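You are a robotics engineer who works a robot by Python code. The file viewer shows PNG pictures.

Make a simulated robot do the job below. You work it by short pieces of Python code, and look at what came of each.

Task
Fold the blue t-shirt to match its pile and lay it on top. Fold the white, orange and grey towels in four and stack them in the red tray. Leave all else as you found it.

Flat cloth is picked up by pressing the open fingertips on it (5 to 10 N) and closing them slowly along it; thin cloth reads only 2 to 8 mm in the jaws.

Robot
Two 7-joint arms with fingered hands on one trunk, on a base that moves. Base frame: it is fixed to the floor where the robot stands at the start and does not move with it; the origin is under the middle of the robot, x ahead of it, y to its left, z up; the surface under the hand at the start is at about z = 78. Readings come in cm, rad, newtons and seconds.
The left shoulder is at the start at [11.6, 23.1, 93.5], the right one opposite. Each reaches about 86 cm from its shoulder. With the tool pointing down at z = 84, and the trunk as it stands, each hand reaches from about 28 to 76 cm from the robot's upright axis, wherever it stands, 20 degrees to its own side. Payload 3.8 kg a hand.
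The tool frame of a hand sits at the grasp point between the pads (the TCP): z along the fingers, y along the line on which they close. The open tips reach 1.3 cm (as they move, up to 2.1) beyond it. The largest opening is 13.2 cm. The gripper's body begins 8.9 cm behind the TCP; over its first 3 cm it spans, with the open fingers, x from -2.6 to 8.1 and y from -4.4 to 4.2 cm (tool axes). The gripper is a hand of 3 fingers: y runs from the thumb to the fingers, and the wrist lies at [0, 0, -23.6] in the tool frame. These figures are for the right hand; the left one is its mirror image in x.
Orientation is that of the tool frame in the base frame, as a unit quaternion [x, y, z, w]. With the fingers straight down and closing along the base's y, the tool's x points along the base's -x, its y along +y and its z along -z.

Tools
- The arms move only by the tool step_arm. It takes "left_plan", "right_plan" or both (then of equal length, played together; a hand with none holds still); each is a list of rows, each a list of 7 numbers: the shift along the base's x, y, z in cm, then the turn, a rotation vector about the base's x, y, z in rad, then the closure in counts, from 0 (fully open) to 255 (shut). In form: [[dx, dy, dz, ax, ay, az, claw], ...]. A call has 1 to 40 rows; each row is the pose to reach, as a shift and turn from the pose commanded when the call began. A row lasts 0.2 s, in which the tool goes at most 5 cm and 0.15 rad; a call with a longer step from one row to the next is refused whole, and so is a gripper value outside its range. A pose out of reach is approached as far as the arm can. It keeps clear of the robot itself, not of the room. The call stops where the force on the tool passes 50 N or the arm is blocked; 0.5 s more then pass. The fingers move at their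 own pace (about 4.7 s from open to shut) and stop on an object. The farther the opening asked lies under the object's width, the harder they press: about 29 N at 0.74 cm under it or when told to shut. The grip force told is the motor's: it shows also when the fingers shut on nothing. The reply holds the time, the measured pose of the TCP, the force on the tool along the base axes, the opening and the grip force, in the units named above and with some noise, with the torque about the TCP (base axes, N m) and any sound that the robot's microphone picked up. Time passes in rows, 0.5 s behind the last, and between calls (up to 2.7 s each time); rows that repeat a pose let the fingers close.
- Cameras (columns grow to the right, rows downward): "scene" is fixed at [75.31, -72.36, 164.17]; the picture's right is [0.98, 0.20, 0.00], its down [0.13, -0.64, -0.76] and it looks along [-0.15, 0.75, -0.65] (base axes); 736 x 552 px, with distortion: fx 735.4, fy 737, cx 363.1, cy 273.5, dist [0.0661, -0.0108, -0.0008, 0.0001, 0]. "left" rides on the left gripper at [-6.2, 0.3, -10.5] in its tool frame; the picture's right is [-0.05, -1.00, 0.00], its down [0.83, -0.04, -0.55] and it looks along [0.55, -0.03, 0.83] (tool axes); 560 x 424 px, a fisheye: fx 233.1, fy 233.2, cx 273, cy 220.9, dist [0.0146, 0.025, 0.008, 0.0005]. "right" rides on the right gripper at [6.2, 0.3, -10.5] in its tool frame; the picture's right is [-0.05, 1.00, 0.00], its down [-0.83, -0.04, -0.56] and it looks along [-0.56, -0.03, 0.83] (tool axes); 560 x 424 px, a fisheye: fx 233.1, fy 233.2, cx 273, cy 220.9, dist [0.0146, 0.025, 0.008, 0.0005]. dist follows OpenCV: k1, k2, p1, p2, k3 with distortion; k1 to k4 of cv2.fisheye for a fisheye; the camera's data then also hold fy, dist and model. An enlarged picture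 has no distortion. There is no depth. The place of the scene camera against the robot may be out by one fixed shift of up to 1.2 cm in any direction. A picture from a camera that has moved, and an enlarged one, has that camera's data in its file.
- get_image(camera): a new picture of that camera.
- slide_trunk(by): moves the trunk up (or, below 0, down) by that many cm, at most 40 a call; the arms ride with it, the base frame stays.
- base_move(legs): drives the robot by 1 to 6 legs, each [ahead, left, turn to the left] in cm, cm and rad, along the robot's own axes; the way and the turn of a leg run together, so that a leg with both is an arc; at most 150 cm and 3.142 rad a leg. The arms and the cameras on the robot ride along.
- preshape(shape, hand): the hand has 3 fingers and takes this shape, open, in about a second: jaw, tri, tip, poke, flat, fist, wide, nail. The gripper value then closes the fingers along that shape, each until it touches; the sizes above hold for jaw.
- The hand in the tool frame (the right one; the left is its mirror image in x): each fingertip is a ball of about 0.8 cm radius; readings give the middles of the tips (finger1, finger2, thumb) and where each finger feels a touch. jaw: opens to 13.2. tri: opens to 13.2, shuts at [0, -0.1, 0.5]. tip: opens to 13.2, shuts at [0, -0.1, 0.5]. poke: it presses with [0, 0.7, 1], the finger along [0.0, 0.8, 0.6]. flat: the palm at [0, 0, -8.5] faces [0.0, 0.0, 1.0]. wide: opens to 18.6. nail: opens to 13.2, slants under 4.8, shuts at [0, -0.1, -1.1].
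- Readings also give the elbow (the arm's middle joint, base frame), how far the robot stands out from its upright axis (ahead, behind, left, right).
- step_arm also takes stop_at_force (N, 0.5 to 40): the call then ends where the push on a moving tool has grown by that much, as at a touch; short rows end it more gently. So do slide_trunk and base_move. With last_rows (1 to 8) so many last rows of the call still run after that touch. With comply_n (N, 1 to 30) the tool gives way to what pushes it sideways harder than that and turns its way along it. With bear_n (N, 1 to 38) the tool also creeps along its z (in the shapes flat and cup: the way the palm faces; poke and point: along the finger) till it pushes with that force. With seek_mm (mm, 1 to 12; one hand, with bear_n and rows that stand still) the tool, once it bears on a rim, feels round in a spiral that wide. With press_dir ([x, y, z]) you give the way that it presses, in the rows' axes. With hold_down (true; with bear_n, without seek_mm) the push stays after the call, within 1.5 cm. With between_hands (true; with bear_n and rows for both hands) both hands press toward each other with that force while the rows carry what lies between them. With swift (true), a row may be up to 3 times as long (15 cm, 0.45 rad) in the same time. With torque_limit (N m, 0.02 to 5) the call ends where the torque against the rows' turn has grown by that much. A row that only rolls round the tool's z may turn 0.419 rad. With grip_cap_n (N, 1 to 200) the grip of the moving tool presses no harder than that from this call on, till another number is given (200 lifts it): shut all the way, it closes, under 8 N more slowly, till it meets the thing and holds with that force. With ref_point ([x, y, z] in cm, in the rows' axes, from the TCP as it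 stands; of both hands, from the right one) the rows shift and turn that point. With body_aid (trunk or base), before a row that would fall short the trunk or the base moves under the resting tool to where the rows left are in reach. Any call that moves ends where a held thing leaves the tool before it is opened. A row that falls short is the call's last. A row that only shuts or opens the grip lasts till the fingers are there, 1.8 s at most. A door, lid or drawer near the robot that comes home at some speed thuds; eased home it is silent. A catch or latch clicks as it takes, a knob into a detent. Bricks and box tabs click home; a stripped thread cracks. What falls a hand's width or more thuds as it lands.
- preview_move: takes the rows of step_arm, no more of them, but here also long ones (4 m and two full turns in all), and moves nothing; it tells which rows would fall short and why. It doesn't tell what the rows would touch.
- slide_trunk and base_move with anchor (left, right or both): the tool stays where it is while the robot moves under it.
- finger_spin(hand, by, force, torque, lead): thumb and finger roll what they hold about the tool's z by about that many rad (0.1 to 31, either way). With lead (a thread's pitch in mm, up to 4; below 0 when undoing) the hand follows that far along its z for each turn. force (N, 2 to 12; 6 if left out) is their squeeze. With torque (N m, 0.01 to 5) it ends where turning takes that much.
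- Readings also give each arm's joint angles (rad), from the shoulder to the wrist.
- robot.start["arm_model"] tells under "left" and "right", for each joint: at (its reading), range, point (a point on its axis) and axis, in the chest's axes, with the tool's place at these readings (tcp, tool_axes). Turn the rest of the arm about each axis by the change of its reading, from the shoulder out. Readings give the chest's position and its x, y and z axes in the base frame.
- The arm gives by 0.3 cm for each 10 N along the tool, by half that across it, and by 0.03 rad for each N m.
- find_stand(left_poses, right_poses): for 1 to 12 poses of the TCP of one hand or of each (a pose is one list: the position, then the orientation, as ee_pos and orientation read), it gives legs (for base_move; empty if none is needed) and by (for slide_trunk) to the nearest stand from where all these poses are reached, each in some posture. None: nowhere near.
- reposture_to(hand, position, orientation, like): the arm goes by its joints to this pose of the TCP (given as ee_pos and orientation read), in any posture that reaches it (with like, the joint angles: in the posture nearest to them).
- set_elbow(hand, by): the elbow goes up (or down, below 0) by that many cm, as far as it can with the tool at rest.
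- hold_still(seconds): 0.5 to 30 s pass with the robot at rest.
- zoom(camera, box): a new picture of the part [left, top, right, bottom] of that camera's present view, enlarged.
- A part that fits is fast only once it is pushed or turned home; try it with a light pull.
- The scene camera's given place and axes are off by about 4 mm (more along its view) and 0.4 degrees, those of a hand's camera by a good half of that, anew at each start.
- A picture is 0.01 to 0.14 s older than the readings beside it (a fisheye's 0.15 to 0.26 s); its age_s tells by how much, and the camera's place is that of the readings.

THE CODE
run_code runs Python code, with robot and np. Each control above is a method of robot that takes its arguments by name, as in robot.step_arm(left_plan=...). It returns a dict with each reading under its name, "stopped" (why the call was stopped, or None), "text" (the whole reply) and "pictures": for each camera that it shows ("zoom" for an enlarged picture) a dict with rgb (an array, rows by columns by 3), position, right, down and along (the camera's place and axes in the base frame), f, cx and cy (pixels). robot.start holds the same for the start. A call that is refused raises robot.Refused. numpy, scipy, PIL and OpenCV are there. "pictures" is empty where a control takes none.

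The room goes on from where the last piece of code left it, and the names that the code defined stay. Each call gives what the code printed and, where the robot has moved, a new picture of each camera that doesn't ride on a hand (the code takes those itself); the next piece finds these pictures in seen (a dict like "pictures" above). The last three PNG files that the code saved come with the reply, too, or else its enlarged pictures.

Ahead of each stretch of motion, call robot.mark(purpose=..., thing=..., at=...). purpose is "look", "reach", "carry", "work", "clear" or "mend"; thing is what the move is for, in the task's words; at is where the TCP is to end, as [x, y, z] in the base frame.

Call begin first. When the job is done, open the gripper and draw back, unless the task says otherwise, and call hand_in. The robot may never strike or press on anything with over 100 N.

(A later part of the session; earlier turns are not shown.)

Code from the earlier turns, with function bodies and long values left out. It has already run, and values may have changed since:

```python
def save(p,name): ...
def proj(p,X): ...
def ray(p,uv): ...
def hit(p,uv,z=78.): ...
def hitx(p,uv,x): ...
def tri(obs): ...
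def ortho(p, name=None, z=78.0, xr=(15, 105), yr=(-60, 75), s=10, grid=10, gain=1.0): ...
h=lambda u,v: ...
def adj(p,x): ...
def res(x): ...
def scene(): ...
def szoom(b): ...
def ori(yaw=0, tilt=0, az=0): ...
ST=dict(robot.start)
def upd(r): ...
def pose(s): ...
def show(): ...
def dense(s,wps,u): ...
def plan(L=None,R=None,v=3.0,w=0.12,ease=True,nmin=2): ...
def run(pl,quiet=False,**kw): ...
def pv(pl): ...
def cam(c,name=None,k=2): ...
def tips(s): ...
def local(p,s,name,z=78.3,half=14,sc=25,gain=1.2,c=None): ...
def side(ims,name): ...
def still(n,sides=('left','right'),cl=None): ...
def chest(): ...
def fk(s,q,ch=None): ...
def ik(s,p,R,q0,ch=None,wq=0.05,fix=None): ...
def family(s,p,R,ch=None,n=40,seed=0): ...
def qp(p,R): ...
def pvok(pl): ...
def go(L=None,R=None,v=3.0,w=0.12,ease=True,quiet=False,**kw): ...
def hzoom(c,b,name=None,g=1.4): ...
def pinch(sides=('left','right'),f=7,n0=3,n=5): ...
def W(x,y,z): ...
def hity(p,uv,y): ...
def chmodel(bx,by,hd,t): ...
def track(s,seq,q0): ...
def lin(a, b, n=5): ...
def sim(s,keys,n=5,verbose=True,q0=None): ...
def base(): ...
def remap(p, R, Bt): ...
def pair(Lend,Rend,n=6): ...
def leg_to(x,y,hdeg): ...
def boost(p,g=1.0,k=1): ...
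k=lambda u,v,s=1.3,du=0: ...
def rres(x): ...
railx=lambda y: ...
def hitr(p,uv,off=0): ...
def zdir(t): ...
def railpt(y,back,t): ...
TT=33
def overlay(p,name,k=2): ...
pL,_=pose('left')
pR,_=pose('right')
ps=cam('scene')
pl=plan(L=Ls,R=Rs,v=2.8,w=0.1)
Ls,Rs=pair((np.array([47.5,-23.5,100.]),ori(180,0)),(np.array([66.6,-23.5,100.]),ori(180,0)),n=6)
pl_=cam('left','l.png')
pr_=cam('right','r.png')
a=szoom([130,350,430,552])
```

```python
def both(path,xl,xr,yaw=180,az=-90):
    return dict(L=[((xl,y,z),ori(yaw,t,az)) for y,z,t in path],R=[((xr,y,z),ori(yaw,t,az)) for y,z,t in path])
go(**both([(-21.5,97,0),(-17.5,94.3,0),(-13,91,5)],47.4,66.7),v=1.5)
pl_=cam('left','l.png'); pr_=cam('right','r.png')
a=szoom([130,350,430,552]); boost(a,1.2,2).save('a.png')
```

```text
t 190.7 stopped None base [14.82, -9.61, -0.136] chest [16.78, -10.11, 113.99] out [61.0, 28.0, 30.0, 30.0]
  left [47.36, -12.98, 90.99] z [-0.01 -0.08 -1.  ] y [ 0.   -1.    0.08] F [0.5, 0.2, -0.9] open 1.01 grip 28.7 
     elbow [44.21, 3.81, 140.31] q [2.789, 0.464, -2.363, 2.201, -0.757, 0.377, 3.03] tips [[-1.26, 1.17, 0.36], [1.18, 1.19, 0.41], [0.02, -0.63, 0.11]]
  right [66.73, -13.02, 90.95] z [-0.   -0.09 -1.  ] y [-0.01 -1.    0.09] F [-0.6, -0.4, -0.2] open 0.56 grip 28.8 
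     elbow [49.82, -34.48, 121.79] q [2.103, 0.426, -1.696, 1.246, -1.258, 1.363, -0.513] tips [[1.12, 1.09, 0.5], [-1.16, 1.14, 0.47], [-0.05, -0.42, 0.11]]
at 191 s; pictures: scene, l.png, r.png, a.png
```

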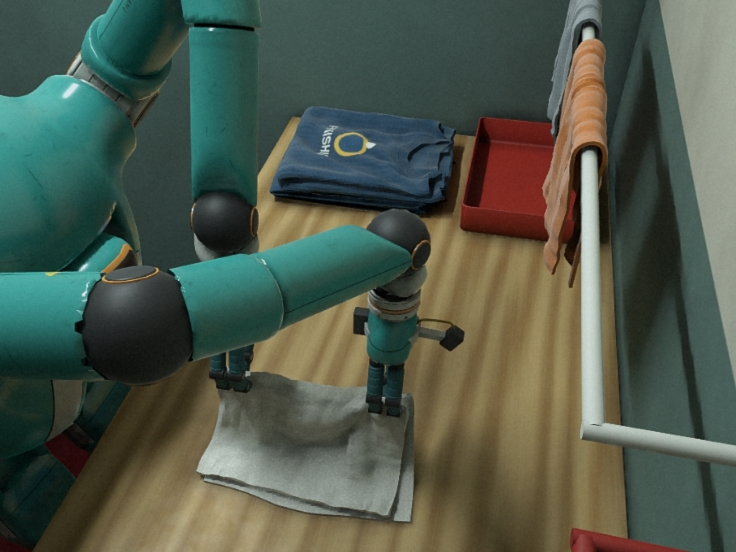

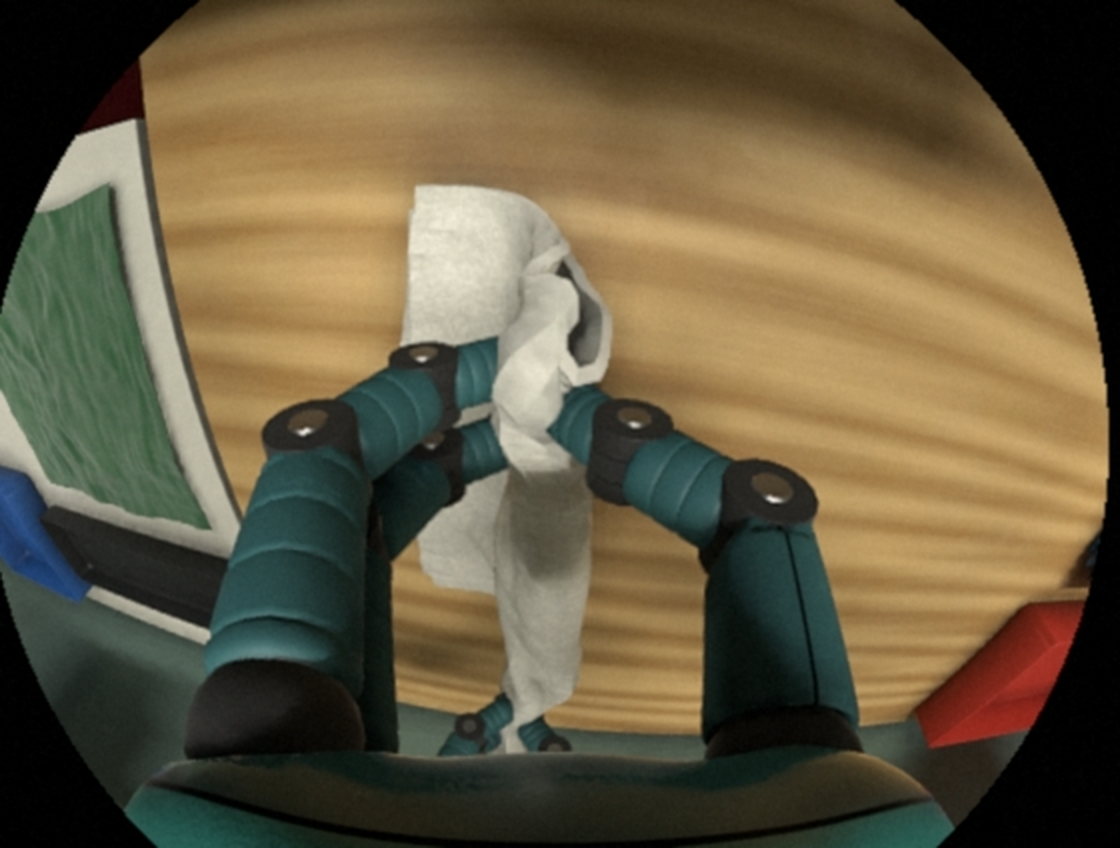

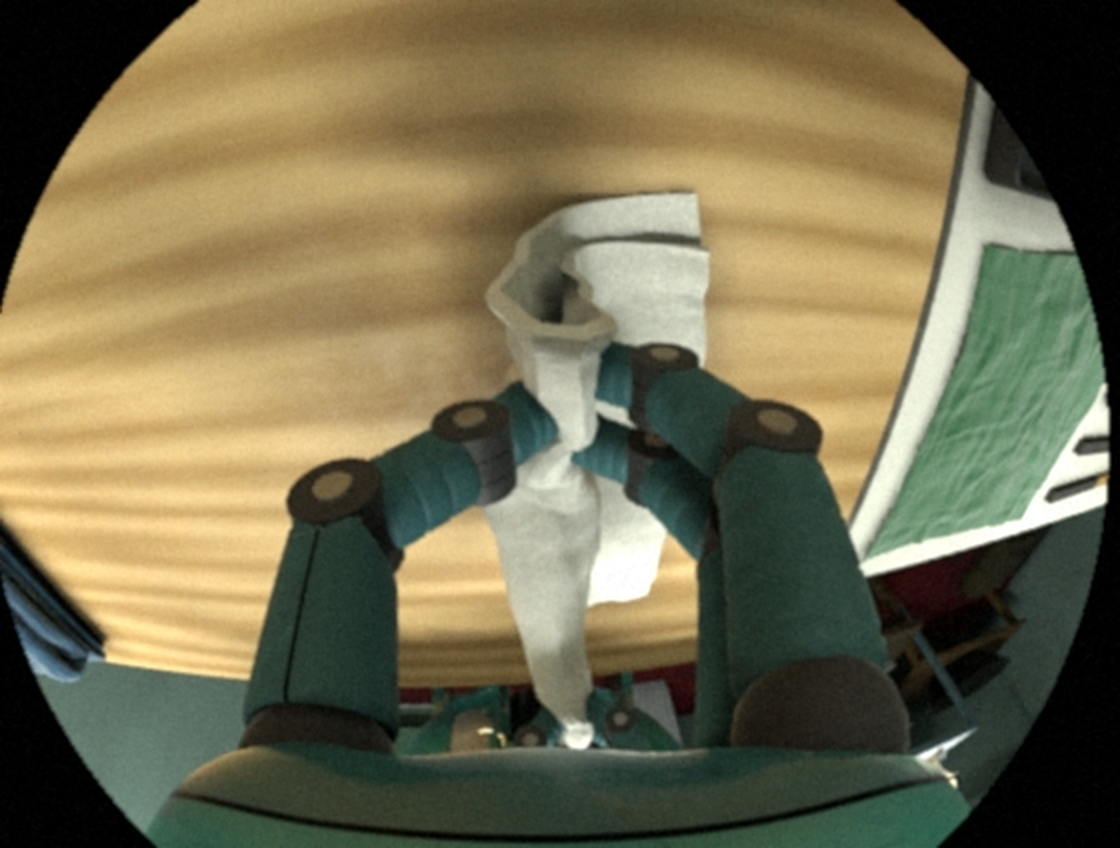

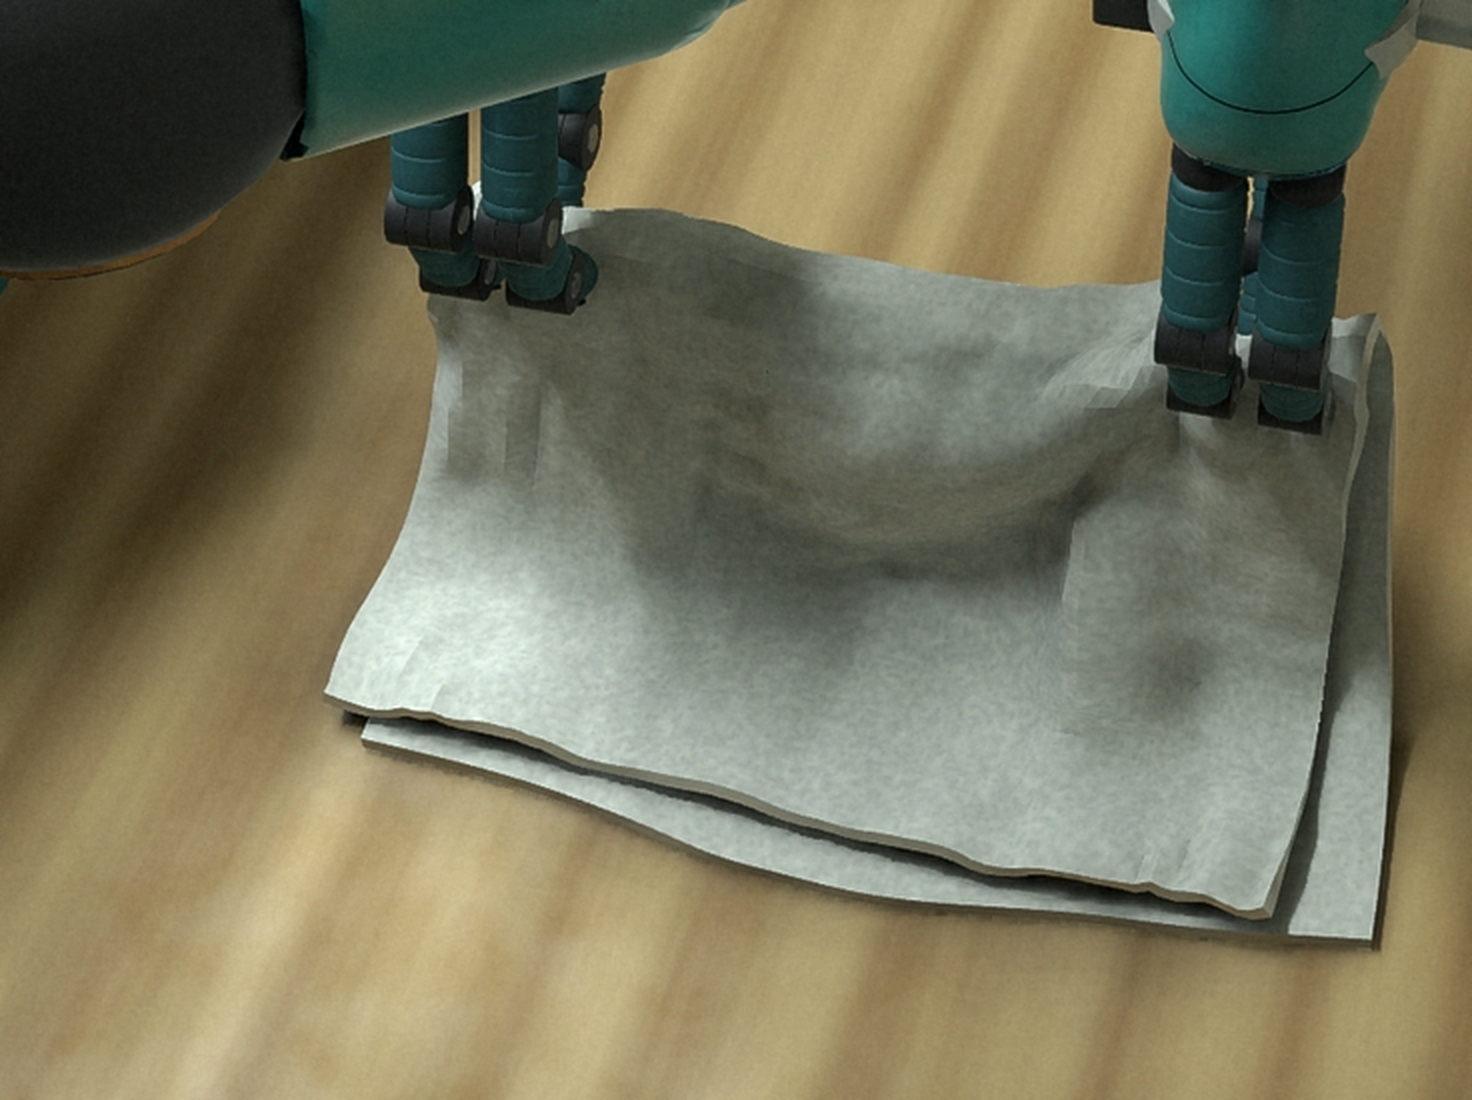

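```python
r=upd(robot.set_elbow(hand='left',by=-20)); show()
go(**both([(-9,87,12),(-5.3,82.6,20)],47.4,66.8),v=1.5)
pl_=cam('left','l.png'); pr_=cam('right','r.png')
a=szoom([130,350,430,552]); boost(a,1.2,2).save('a.png')
```

```text
t 191.4 stopped None base [14.83, -9.61, -0.136] chest [16.79, -10.1, 113.99] out [61.0, 28.0, 30.0, 30.0]
  left [47.37, -13.02, 90.99] z [-0.01 -0.08 -1.  ] y [ 0.   -1.    0.08] F [0.6, 0.1, -0.9] open 1.01 grip 28.8 
     elbow [44.21, 3.81, 140.31] q [2.789, 0.463, -2.361, 2.199, -0.756, 0.379, 3.03] tips [[-1.26, 1.17, 0.36], [1.18, 1.19, 0.41], [0.02, -0.63, 0.11]]
  right [66.72, -13.0, 90.96] z [-0.   -0.09 -1.  ] y [-0.   -1.    0.09] F [-0.6, -0.4, -0.2] open 0.56 grip 29.3 
     elbow [49.82, -34.48, 121.79] q [2.103, 0.426, -1.696, 1.248, -1.258, 1.363, -0.513] tips [[1.12, 1.09, 0.5], [-1.16, 1.14, 0.47], [-0.05, -0.42, 0.11]]
PREVIEW left hand would fall short: row 5, 6, 7, 8, 9, 10 (row 5: joint 3, 7 at its end (1 is at the shoulder); short by 0.8 cm and 0.017 rad; another posture of the arm reaches the last pose; with body_aid the robot looks for a place from which the rows are in reach)
left fingertips at the last pose, as now bent (base frame): [[46.2, -6.6, 82.6], [48.6, -6.6, 82.6], [47.4, -4.8, 82.3]]
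right fingertips at the last pose, as now bent (base frame): [[68.0, -6.5, 82.5], [65.6, -6.5, 82.5], [66.8, -5.0, 82.4]]
Traceback (most recent call last):
  File "code68", line 3, in <module>
    go(**both([(-9,87,12),(-5.3,82.6,20)],47.4,66.8),v=1.5)
    ~~^^^^^^^^^^^^^^^^^^^^^^^^^^^^^^^^^^^^^^^^^^^^^^^^^^^^^
  File "code18", line 12, in go
    if not pvok(pl): raise RuntimeError('preview failed; nothing moved')
                     ^^^^^^^^^^^^^^^^^^^^^^^^^^^^^^^^^^^^^^^^^^^^^^^^^^^
RuntimeError: preview failed; nothing moved
at 191 s; pictures: scene
```

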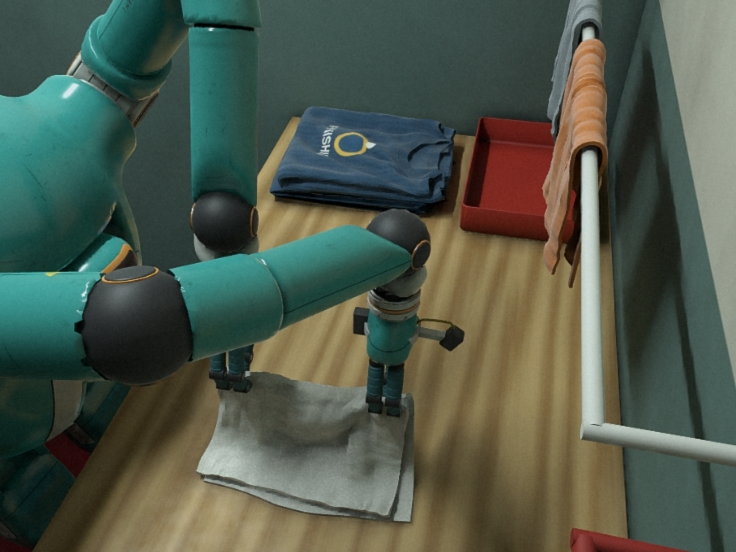

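```python
print([l for l in ST['text'].split('\n') if 'elbow' in l])
def swivel(s,p,R,q0,q3s,ch=None):
    q=np.array(q0)
    for v in q3s:
        q,e,pts=ik(s,np.array(p,float),R,q,ch,fix=(2,v)); print('   q',q,'err %.1f'%e,'elbow',pts[3])
for yw in (180,160):
    print(yw); swivel('left',(47.4,-13,91),ori(yw,5,-90),ST['left_joint angles'],[-2.36,-2,-1.6,-1.2,-0.8])
print('end'); swivel('left',(47.4,-5.3,82.6),ori(170,20,-90),ST['left_joint angles'],[-2.36,-2,-1.6,-1.2,-0.8])
for yw in (170,160,150):
  for t in (5,18):
    print(yw,t,pvok(plan(L=[((47.4,-9,87),ori(yw,t*0.6,-90)),((47.4,-5.3,82.6),ori(yw,t,-90))],v=1.5)))
```

```text
['left_elbow: [44.21, 3.81, 140.31]', 'right_elbow: [49.82, -34.48, 121.79]']
180
   q [ 2.79  0.46 -2.36  2.2  -0.73  0.38  3.  ] err 0.3 elbow [ 44.06   3.78 140.36]
   q [ 2.43  0.75 -2.02  2.05 -0.99  0.83  3.  ] err 5.5 elbow [ 51.77  13.11 133.05]
   q [ 2.04  0.89 -1.61  2.02 -1.23  1.14  3.  ] err 8.2 elbow [ 55.    19.6  123.43]
   q [ 1.66  0.88 -1.21  2.02 -1.45  1.43  3.  ] err 9.4 elbow [ 55.41  22.08 113.52]
   q [ 1.25  0.53 -0.77  2.02 -1.9   1.93  3.  ] err 8.8 elbow [52.34 16.84 98.6 ]
160
   q [ 2.79  0.47 -2.36  2.21 -0.78  0.37  2.7 ] err 0.0 elbow [ 44.19   3.93 140.31]
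   q [ 2.45  0.72 -2.    2.18 -1.23  0.78  3.  ] err 1.3 elbow [ 51.52  12.18 133.46]
   q [ 2.06  0.83 -1.6   2.15 -1.4   1.15  3.  ] err 2.9 elbow [ 55.3   17.48 123.88]
   q [ 1.68  0.79 -1.2   2.14 -1.58  1.5   3.  ] err 3.4 elbow [ 56.13  19.18 113.18]
   q [ 1.29  0.5  -0.79  2.16 -1.87  2.    3.  ] err 2.1 elbow [52.96 15.13 99.42]
end
   q [ 2.27  1.01 -2.36  2.31 -1.59  0.33  3.  ] err 3.9 elbow [ 52.27  22.73 128.5 ]
   q [ 1.96  1.18 -2.    2.34 -1.72  0.61  3.  ] err 3.6 elbow [ 51.55  28.98 121.93]
   q [ 1.61  1.23 -1.6   2.37 -1.81  0.86  3.  ] err 2.9 elbow [ 50.27  32.23 115.32]
   q [ 1.25  1.17 -1.2   2.39 -1.9   1.12  3.  ] err 1.8 elbow [ 48.49  33.47 108.01]
   q [ 0.92  0.95 -0.8   2.43 -2.01  1.49  2.98] err 0.0 elbow [45.24 31.89 98.24]
PREVIEW left hand would fall short: row 7, 8, 9, 10 (row 7: joint 3, 7 at its end (1 is at the shoulder); short by 0.7 cm and 0.0 rad; another posture of the arm reaches the last pose; with body_aid the robot looks for a place from which the rows are in reach)
left fingertips at the last pose, as now bent (base frame): [[46.0, -6.3, 82.3], [48.4, -6.7, 82.3], [47.5, -4.7, 82.4]]
170 5 False
PREVIEW left hand would fall short: row 5, 6, 7, 8, 9, 10 (row 5: joint 3, 7 at its end (1 is at the shoulder); short by 0.5 cm and 0.017 rad; another posture of the arm reaches the last pose; with body_aid the robot looks for a place from which the rows are in reach)
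left fingertips at the last pose, as now bent (base frame): [[46.0, -6.4, 82.5], [48.4, -6.8, 82.6], [47.5, -4.8, 82.3]]
170 18 False
PREVIEW left hand would fall short: row 8, 9, 10 (row 8: joint 3, 7 at its end (1 is at the shoulder); short by 1.5 cm and 0.017 rad; another posture of the arm reaches the last pose; with body_aid the robot looks for a place from which the rows are in reach)
left fingertips at the last pose, as now bent (base frame): [[45.9, -6.1, 82.2], [48.2, -6.9, 82.3], [47.6, -4.8, 82.4]]
160 5 False
PREVIEW left hand would fall short: row 6, 7, 8, 9, 10 (row 6: joint 3, 7 at its end (1 is at the shoulder); short by 1.5 cm and 0.035 rad; another posture of the arm reaches the last pose; with body_aid the robot looks for a place from which the rows are in reach)
left fingertips at the last pose, as now bent (base frame): [[45.9, -6.1, 82.4], [48.2, -6.9, 82.7], [47.6, -4.8, 82.3]]
160 18 False
PREVIEW left hand would fall short: row 9, 10, 11 (row 9: joint 3, 7 at its end (1 is at the shoulder); short by 0.8 cm and 0.017 rad; another posture of the arm reaches the last pose; with body_aid the robot looks for a place from which the rows are in reach)
left fingertips at the last pose, as now bent (base frame): [[45.8, -5.8, 82.2], [47.9, -7.0, 82.3], [47.7, -4.8, 82.4]]
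150 5 False
PREVIEW left hand would fall short: row 7, 8, 9, 10, 11 (row 7: joint 3, 7 at its end (1 is at the shoulder); short by 1.4 cm and 0.035 rad; another posture of the arm reaches the last pose; with body_aid the robot looks for a place from which the rows are in reach)
left fingertips at the last pose, as now bent (base frame): [[45.8, -5.9, 82.3], [47.9, -7.0, 82.7], [47.7, -4.9, 82.3]]
150 18 False
at 191 s; pictures: scene
```

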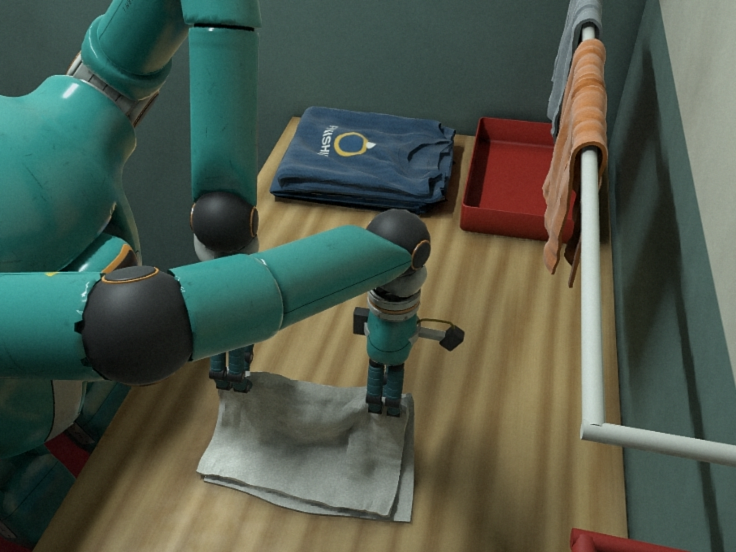

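```python
def Bcur(): return (*[float(v) for v in base()[0]],float(np.degrees(base()[1])),22)
for B in [(8,-7,15,22),(7,-8,14,22)]:
    print(B)
    for s,x in(('left',47.4),('right',66.8)):
        sim(s,[(*pose(s),Bcur()),(*pose(s),B),((x,-5.3,82.6),ori(180,18,-90),B),((x,2,82),ori(180,6,90),B),((57,-7.5 if s=='left' else -21,81),ori(90),B)],n=6)
```

```text
(8, -7, 15, 22)
  left [ 47.37 -13.02  90.99] (8, -7, 15, 22) q [ 2.54  0.18 -2.03  1.54 -0.7   0.81  2.67] err 0.0 elbow [ 35.35  10.05 131.89] ymax 10
  left [47.4 -5.3 82.6] (8, -7, 15, 22) q [ 2.32  0.4  -2.19  1.78 -0.87  0.4   2.55] err 0.0 elbow [ 38.15  19.57 127.46] ymax 20
  left [47.4  2.  82. ] (8, -7, 15, 22) q [ 2.47  0.22 -2.34  1.74 -0.87  0.62  2.67] err 0.0 elbow [ 36.82  12.87 130.11] ymax 18
  left [57.  -7.5 81. ] (8, -7, 15, 22) q [ 2.11  0.12 -1.97  1.1  -1.05  1.03  0.97] err 0.0 elbow [ 39.97  12.71 118.67] ymax 14
  right [ 66.72 -13.    90.96] (8, -7, 15, 22) q [ 2.03  1.   -1.8   1.49 -1.29  1.31 -0.48] err 0.0 elbow [ 50.88 -34.72 123.37] ymax -35
  right [66.8 -5.3 82.6] (8, -7, 15, 22) q [ 1.93  0.54 -1.87  1.07 -1.33  1.41 -0.43] err 0.0 elbow [ 51.82 -21.09 116.81] ymax -21
  right [66.8  2.  82. ] (8, -7, 15, 22) q [ 1.86  0.64 -1.72  1.17 -1.29  1.1  -0.45] err 0.0 elbow [ 52.43 -24.65 115.71] ymax -22
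  right [ 57 -21  81] (8, -7, 15, 22) q [ 1.94  1.27 -2.01  1.98 -1.55  0.95  1.31] err 0.0 elbow [ 47.83 -43.61 121.93] ymax -28
(7, -8, 14, 22)
  left [ 47.37 -13.02  90.99] (7, -8, 14, 22) q [ 2.53  0.21 -2.05  1.54 -0.71  0.81  2.65] err 0.0 elbow [ 34.95   9.82 131.88] ymax 10
  left [47.4 -5.3 82.6] (7, -8, 14, 22) q [ 2.3   0.44 -2.2   1.77 -0.86  0.41  2.52] err 0.0 elbow [ 37.57  19.58 127.2 ] ymax 20
  left [47.4  2.  82. ] (7, -8, 14, 22) q [ 2.46  0.26 -2.36  1.73 -0.88  0.63  2.65] err 0.0 elbow [ 36.41  12.76 129.99] ymax 18
  left [57.  -7.5 81. ] (7, -8, 14, 22) q [ 2.1   0.15 -1.98  1.1  -1.04  1.03  0.94] err 0.0 elbow [ 39.48  12.32 118.61] ymax 14
  right [ 66.72 -13.    90.96] (7, -8, 14, 22) q [ 2.02  0.93 -1.79  1.4  -1.27  1.33 -0.51] err 0.0 elbow [ 49.96 -34.28 122.82] ymax -34
  right [66.8 -5.3 82.6] (7, -8, 14, 22) q [ 1.92  0.45 -1.86  0.93 -1.32  1.44 -0.5 ] err 0.0 elbow [ 49.99 -20.35 115.71] ymax -20
  right [66.8  2.  82. ] (7, -8, 14, 22) q [ 1.85  0.56 -1.71  1.04 -1.27  1.13 -0.52] err 0.0 elbow [ 50.8  -23.94 114.91] ymax -21
  right [ 57 -21  81] (7, -8, 14, 22) q [ 1.96  1.2  -2.02  1.92 -1.5   0.94  1.28] err 0.0 elbow [ 47.24 -43.31 122.01] ymax -28
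at 191 s; pictures: none, as the robot has not moved
```

```python
r=upd(robot.base_move(legs=[leg_to(8,-7,15)],anchor='both')); show()
go(**both([(-9,87,10),(-5.3,82.6,18)],47.4,66.8),v=1.5)
pl_=cam('left','l.png'); pr_=cam('right','r.png')
a=szoom([130,350,430,552]); boost(a,1.2,2).save('a.png')
```

```text
t 195.3 stopped None base [8.19, -6.91, 0.254] chest [10.03, -6.76, 113.84] out [64.0, 28.0, 31.0, 46.0]
  left [47.35, -13.21, 90.94] z [-0.01 -0.08 -1.  ] y [-0.   -1.    0.08] F [0.4, 0.5, -0.8] open 1.01 grip 28.9 
     elbow [35.61, 9.9, 132.0] q [2.559, 0.188, -2.04, 1.555, -0.691, 0.801, 2.662] tips [[-1.26, 1.17, 0.36], [1.18, 1.19, 0.41], [0.02, -0.63, 0.11]]
  right [66.65, -13.34, 90.95] z [-0.   -0.09 -1.  ] y [-0.01 -1.    0.09] F [-0.3, -0.5, -0.3] open 0.56 grip 28.8 
     elbow [50.91, -34.98, 123.5] q [2.049, 0.995, -1.819, 1.497, -1.274, 1.309, -0.473] tips [[1.12, 1.09, 0.5], [-1.16, 1.14, 0.47], [-0.05, -0.42, 0.11]]
t 197.7 stopped None base [8.18, -6.91, 0.254] chest [10.02, -6.74, 113.84] out [67.0, 28.0, 30.0, 33.0]
  left [47.43, -5.23, 82.63] z [-0.   -0.3  -0.95] y [ 0.   -0.95  0.3 ] F [0.3, 0.4, -1.1] open 1.01 grip 28.8 
     elbow [38.3, 19.21, 127.79] q [2.344, 0.405, -2.21, 1.799, -0.845, 0.386, 2.546] tips [[-1.26, 1.17, 0.36], [1.18, 1.19, 0.41], [0.02, -0.63, 0.11]]
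  right [66.84, -5.27, 82.62] z [-0.   -0.31 -0.95] y [-0.01 -0.95  0.31] F [-0.4, -0.6, 0.2] open 0.56 grip 29.2 
     elbow [51.91, -21.2, 116.7] q [1.943, 0.525, -1.871, 1.066, -1.323, 1.415, -0.428] tips [[1.12, 1.09, 0.5], [-1.16, 1.14, 0.47], [-0.05, -0.42, 0.11]]
at 198 s; pictures: scene, l.png, r.png, a.png
```

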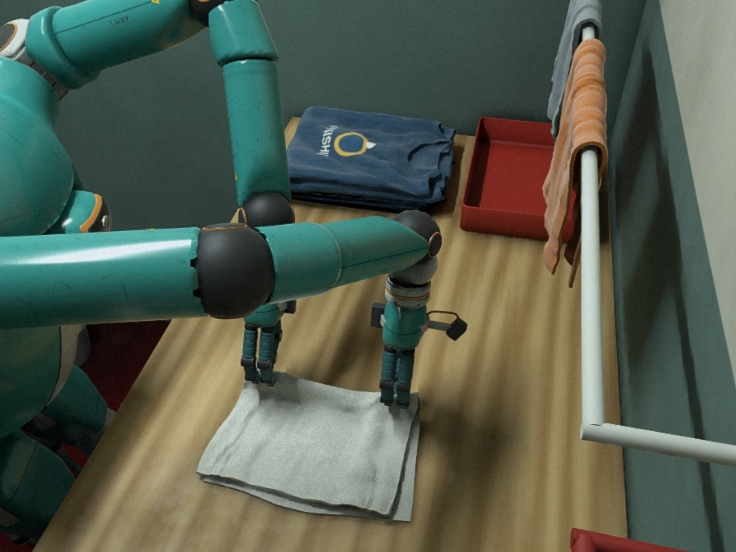

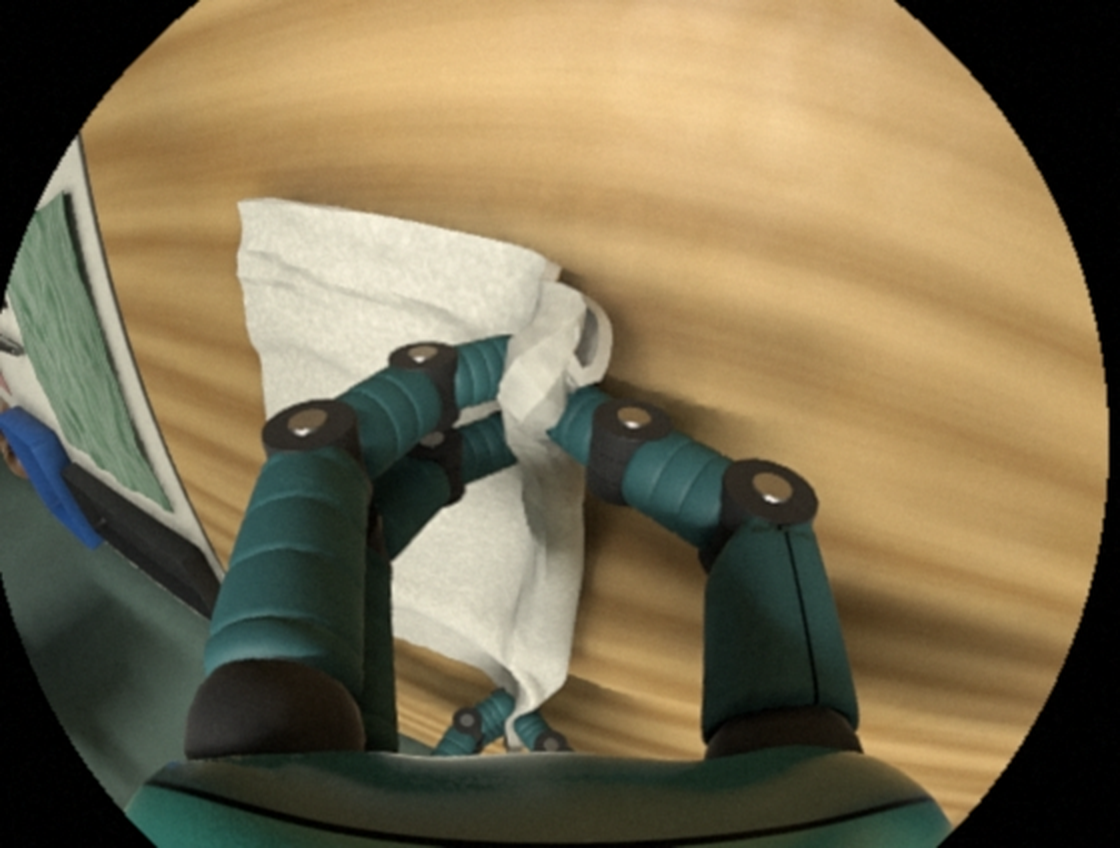

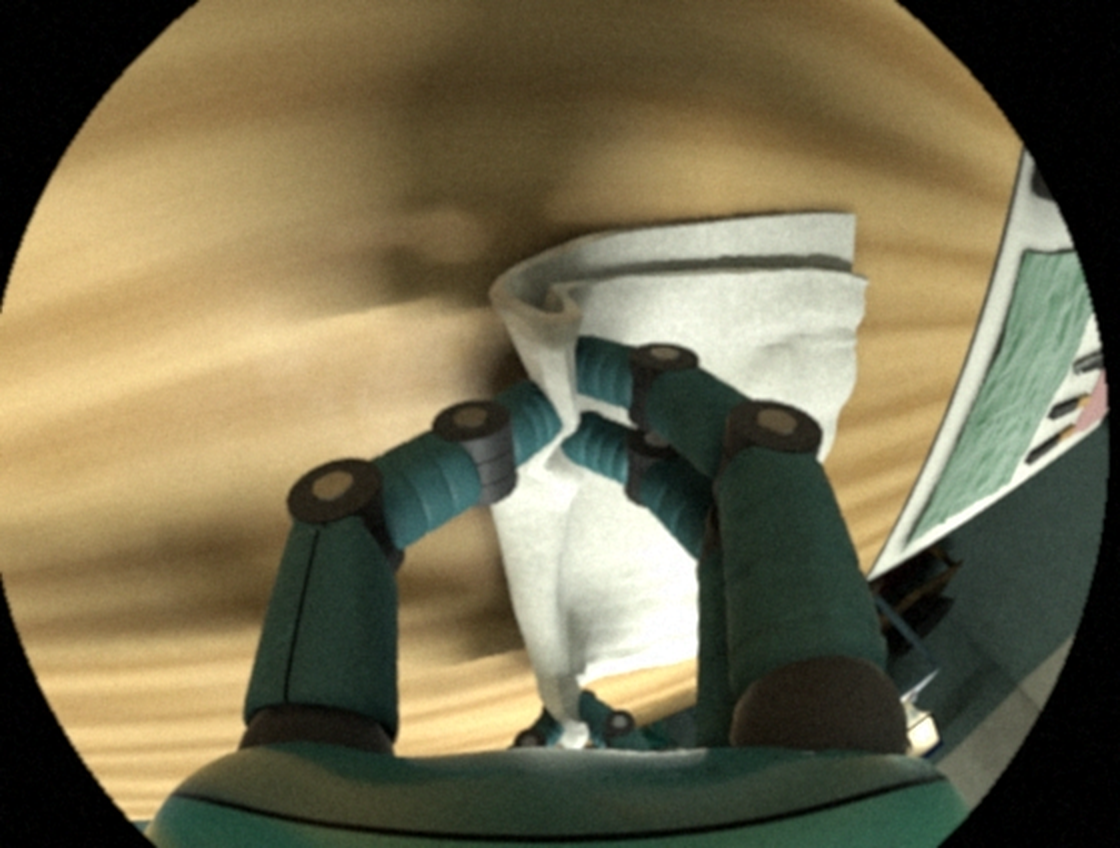

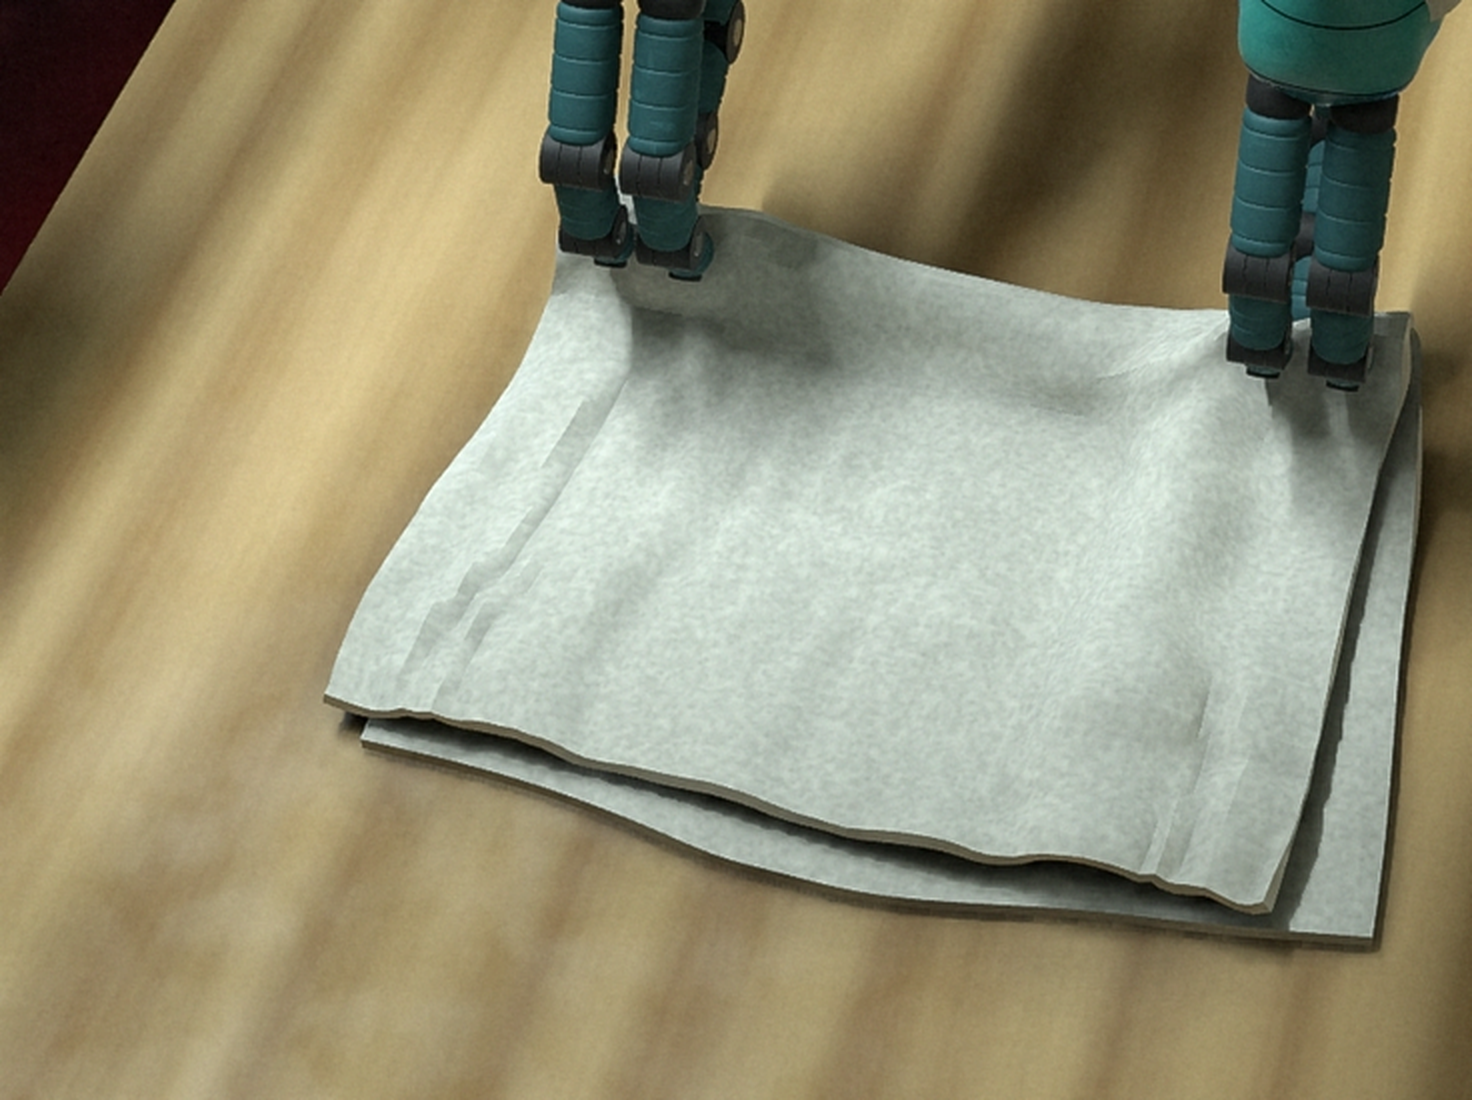

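```python
robot.mark(purpose='clear',thing='white towel, let go of its fold',at=[54,-3,89])
go(L=[((47.4,-4.6,82.1),ori(180,12,-90),200),((47.4,-1.5,82.3),ori(180,3,-90),170),((47.6,1,83.2),ori(180,0),150),((53,-1,89),ori(140,0),135)],
   R=[((66.8,-4.6,82.1),ori(180,12,-90),200),((66.8,-1.5,82.3),ori(180,3,-90),170),((66.6,1,83.2),ori(180,0),150),((64,-13,89),ori(140,0),135)],v=[1.5,1.5,1.8,3])
pl_=cam('left','l.png'); pr_=cam('right','r.png')
a=szoom([130,350,430,552]); ortho(a,'o1.png',z=78.9,xr=(38,76),yr=(-30,6),s=22,grid=2,gain=1.1)
```

```text
t 201.5 stopped None base [8.18, -6.91, 0.254] chest [10.0, -6.75, 113.86] out [59.0, 28.0, 30.0, 48.0]
  left [52.93, -1.01, 88.99] z [-0.01 -0.   -1.  ] y [-0.64 -0.77  0.01] F [0.0, 0.5, -0.5] open 6.04 grip 0.2 
     elbow [37.69, 18.3, 129.49] q [2.391, 0.403, -2.087, 1.555, -0.901, 0.913, 1.861] tips [[-1.22, 3.85, 0.52], [1.23, 3.82, 0.53], [-0.07, -3.94, 0.47]]
  right [63.96, -13.02, 88.97] z [ 0.  0. -1.] y [-0.64 -0.77 -0.  ] F [-0.3, -0.4, 0.3] open 6.08 grip 0.1 
     elbow [50.31, -37.31, 123.51] q [2.039, 1.07, -1.848, 1.656, -1.292, 1.166, 0.286] tips [[1.17, 3.71, 0.52], [-1.18, 3.82, 0.43], [-0.04, -4.03, 0.38]]
at 201 s; pictures: scene, l.png, r.png, o1.png
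```

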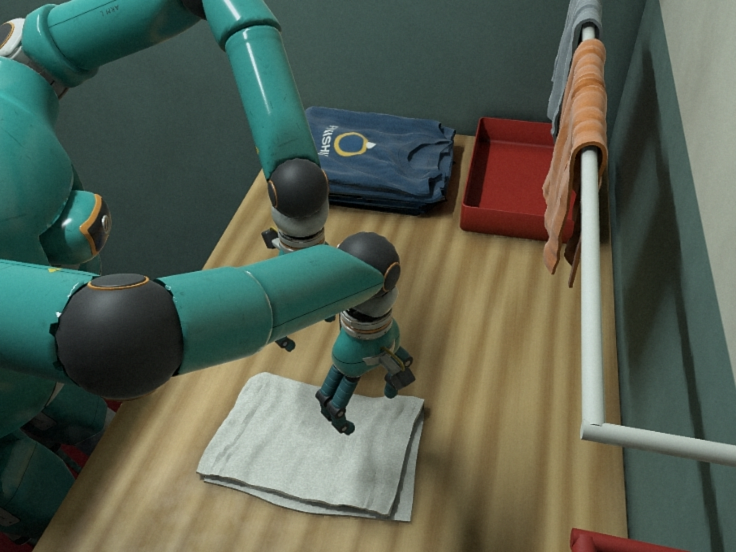

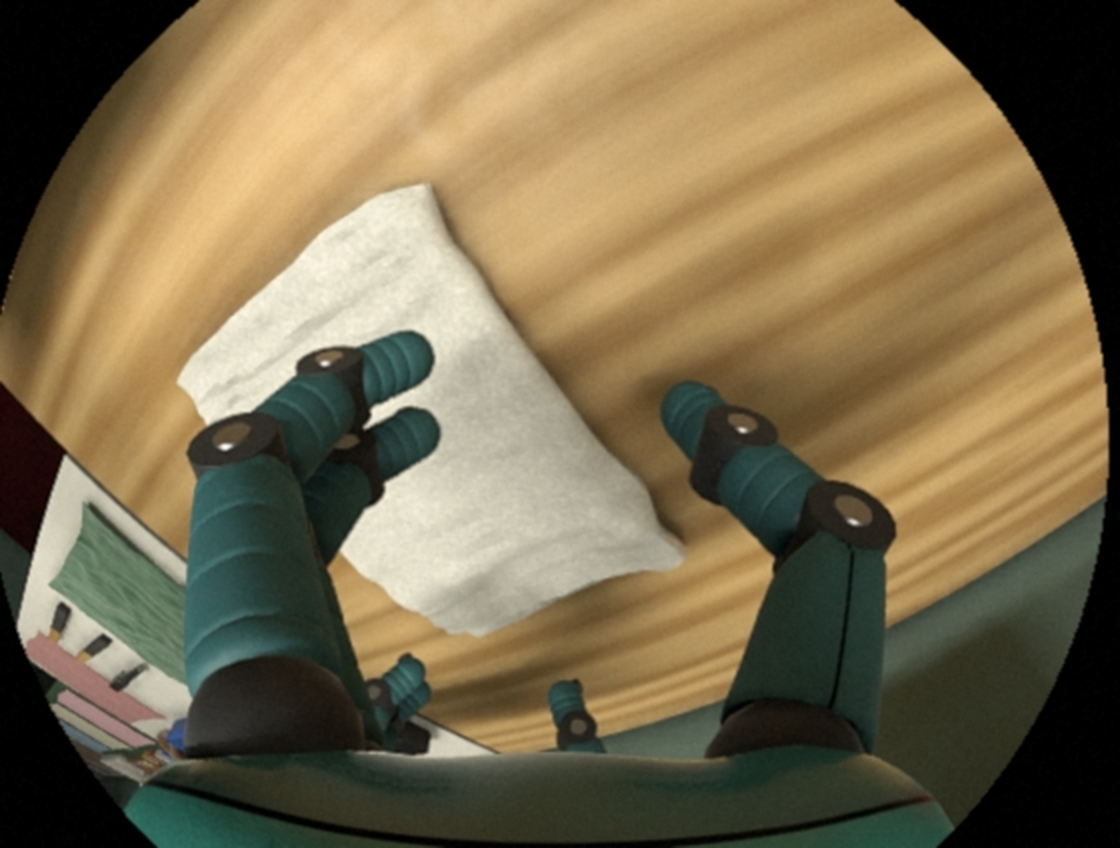

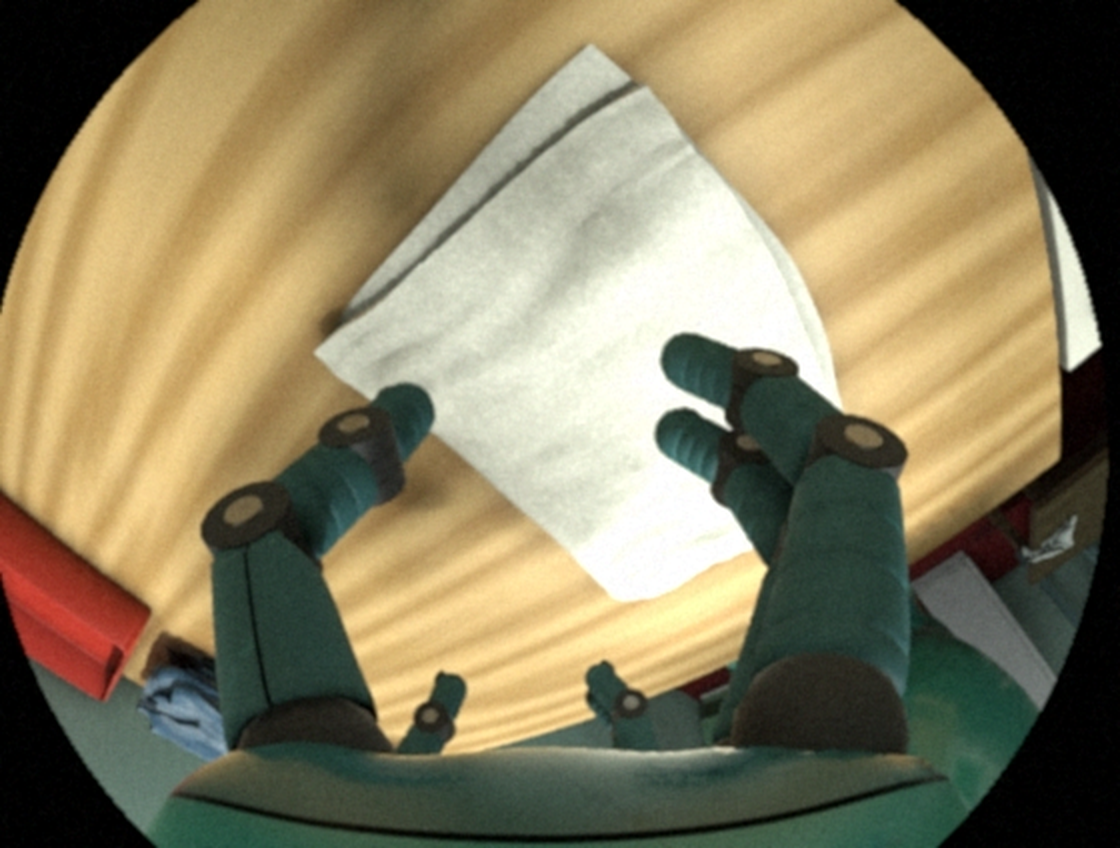

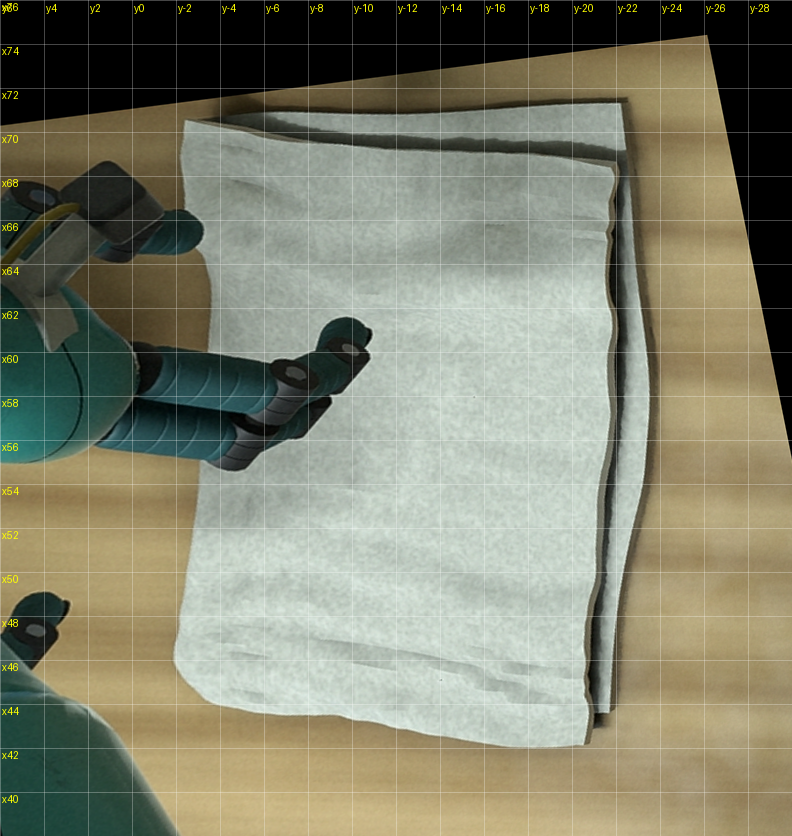

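```python
import inspect
show()
p=cam('scene','sc.png')
```

```text
t 201.5 stopped None base [8.18, -6.91, 0.254] chest [10.0, -6.75, 113.86] out [59.0, 28.0, 30.0, 48.0]
  left [52.93, -1.01, 88.99] z [-0.01 -0.   -1.  ] y [-0.64 -0.77  0.01] F [0.0, 0.5, -0.5] open 6.04 grip 0.2 
     elbow [37.69, 18.3, 129.49] q [2.391, 0.403, -2.087, 1.555, -0.901, 0.913, 1.861] tips [[-1.22, 3.85, 0.52], [1.23, 3.82, 0.53], [-0.07, -3.94, 0.47]]
  right [63.96, -13.02, 88.97] z [ 0.  0. -1.] y [-0.64 -0.77 -0.  ] F [-0.3, -0.4, 0.3] open 6.08 grip 0.1 
     elbow [50.31, -37.31, 123.51] q [2.039, 1.07, -1.848, 1.656, -1.292, 1.166, 0.286] tips [[1.17, 3.71, 0.52], [-1.18, 3.82, 0.43], [-0.04, -4.03, 0.38]]
at 201 s; pictures: sc.png
```

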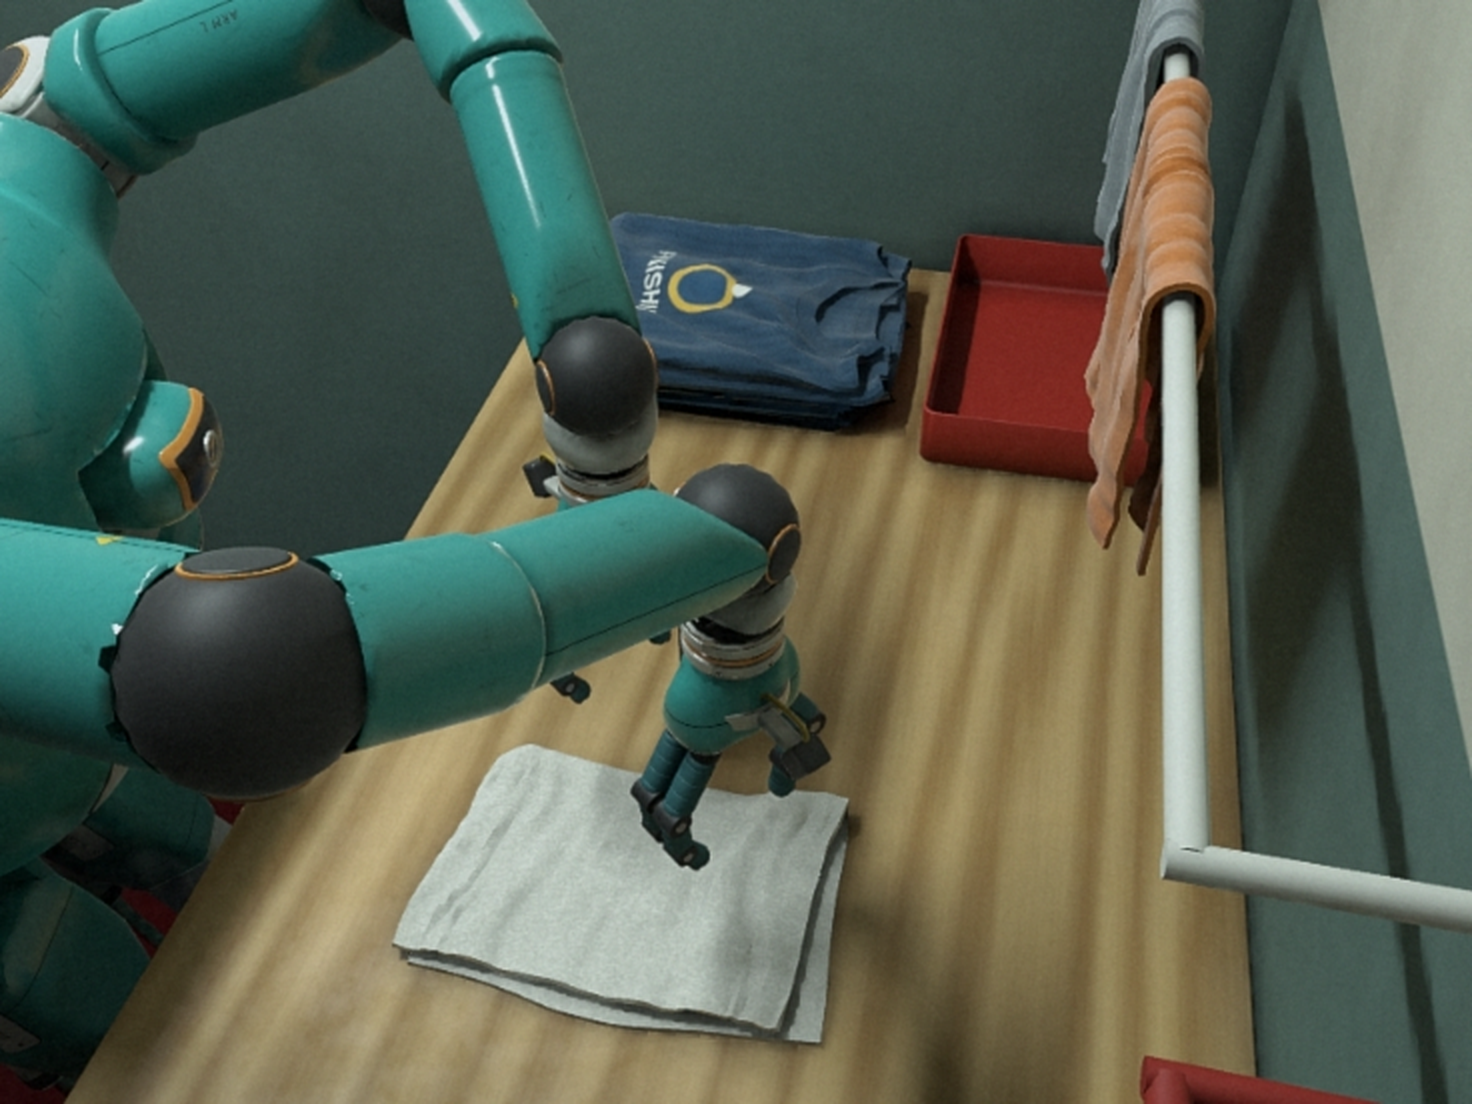

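```python
ortho(p,'o.png',z=78.7,xr=(35,100),yr=(-30,75),s=13,grid=5)
```

```text
at 201 s; pictures: o.png
```

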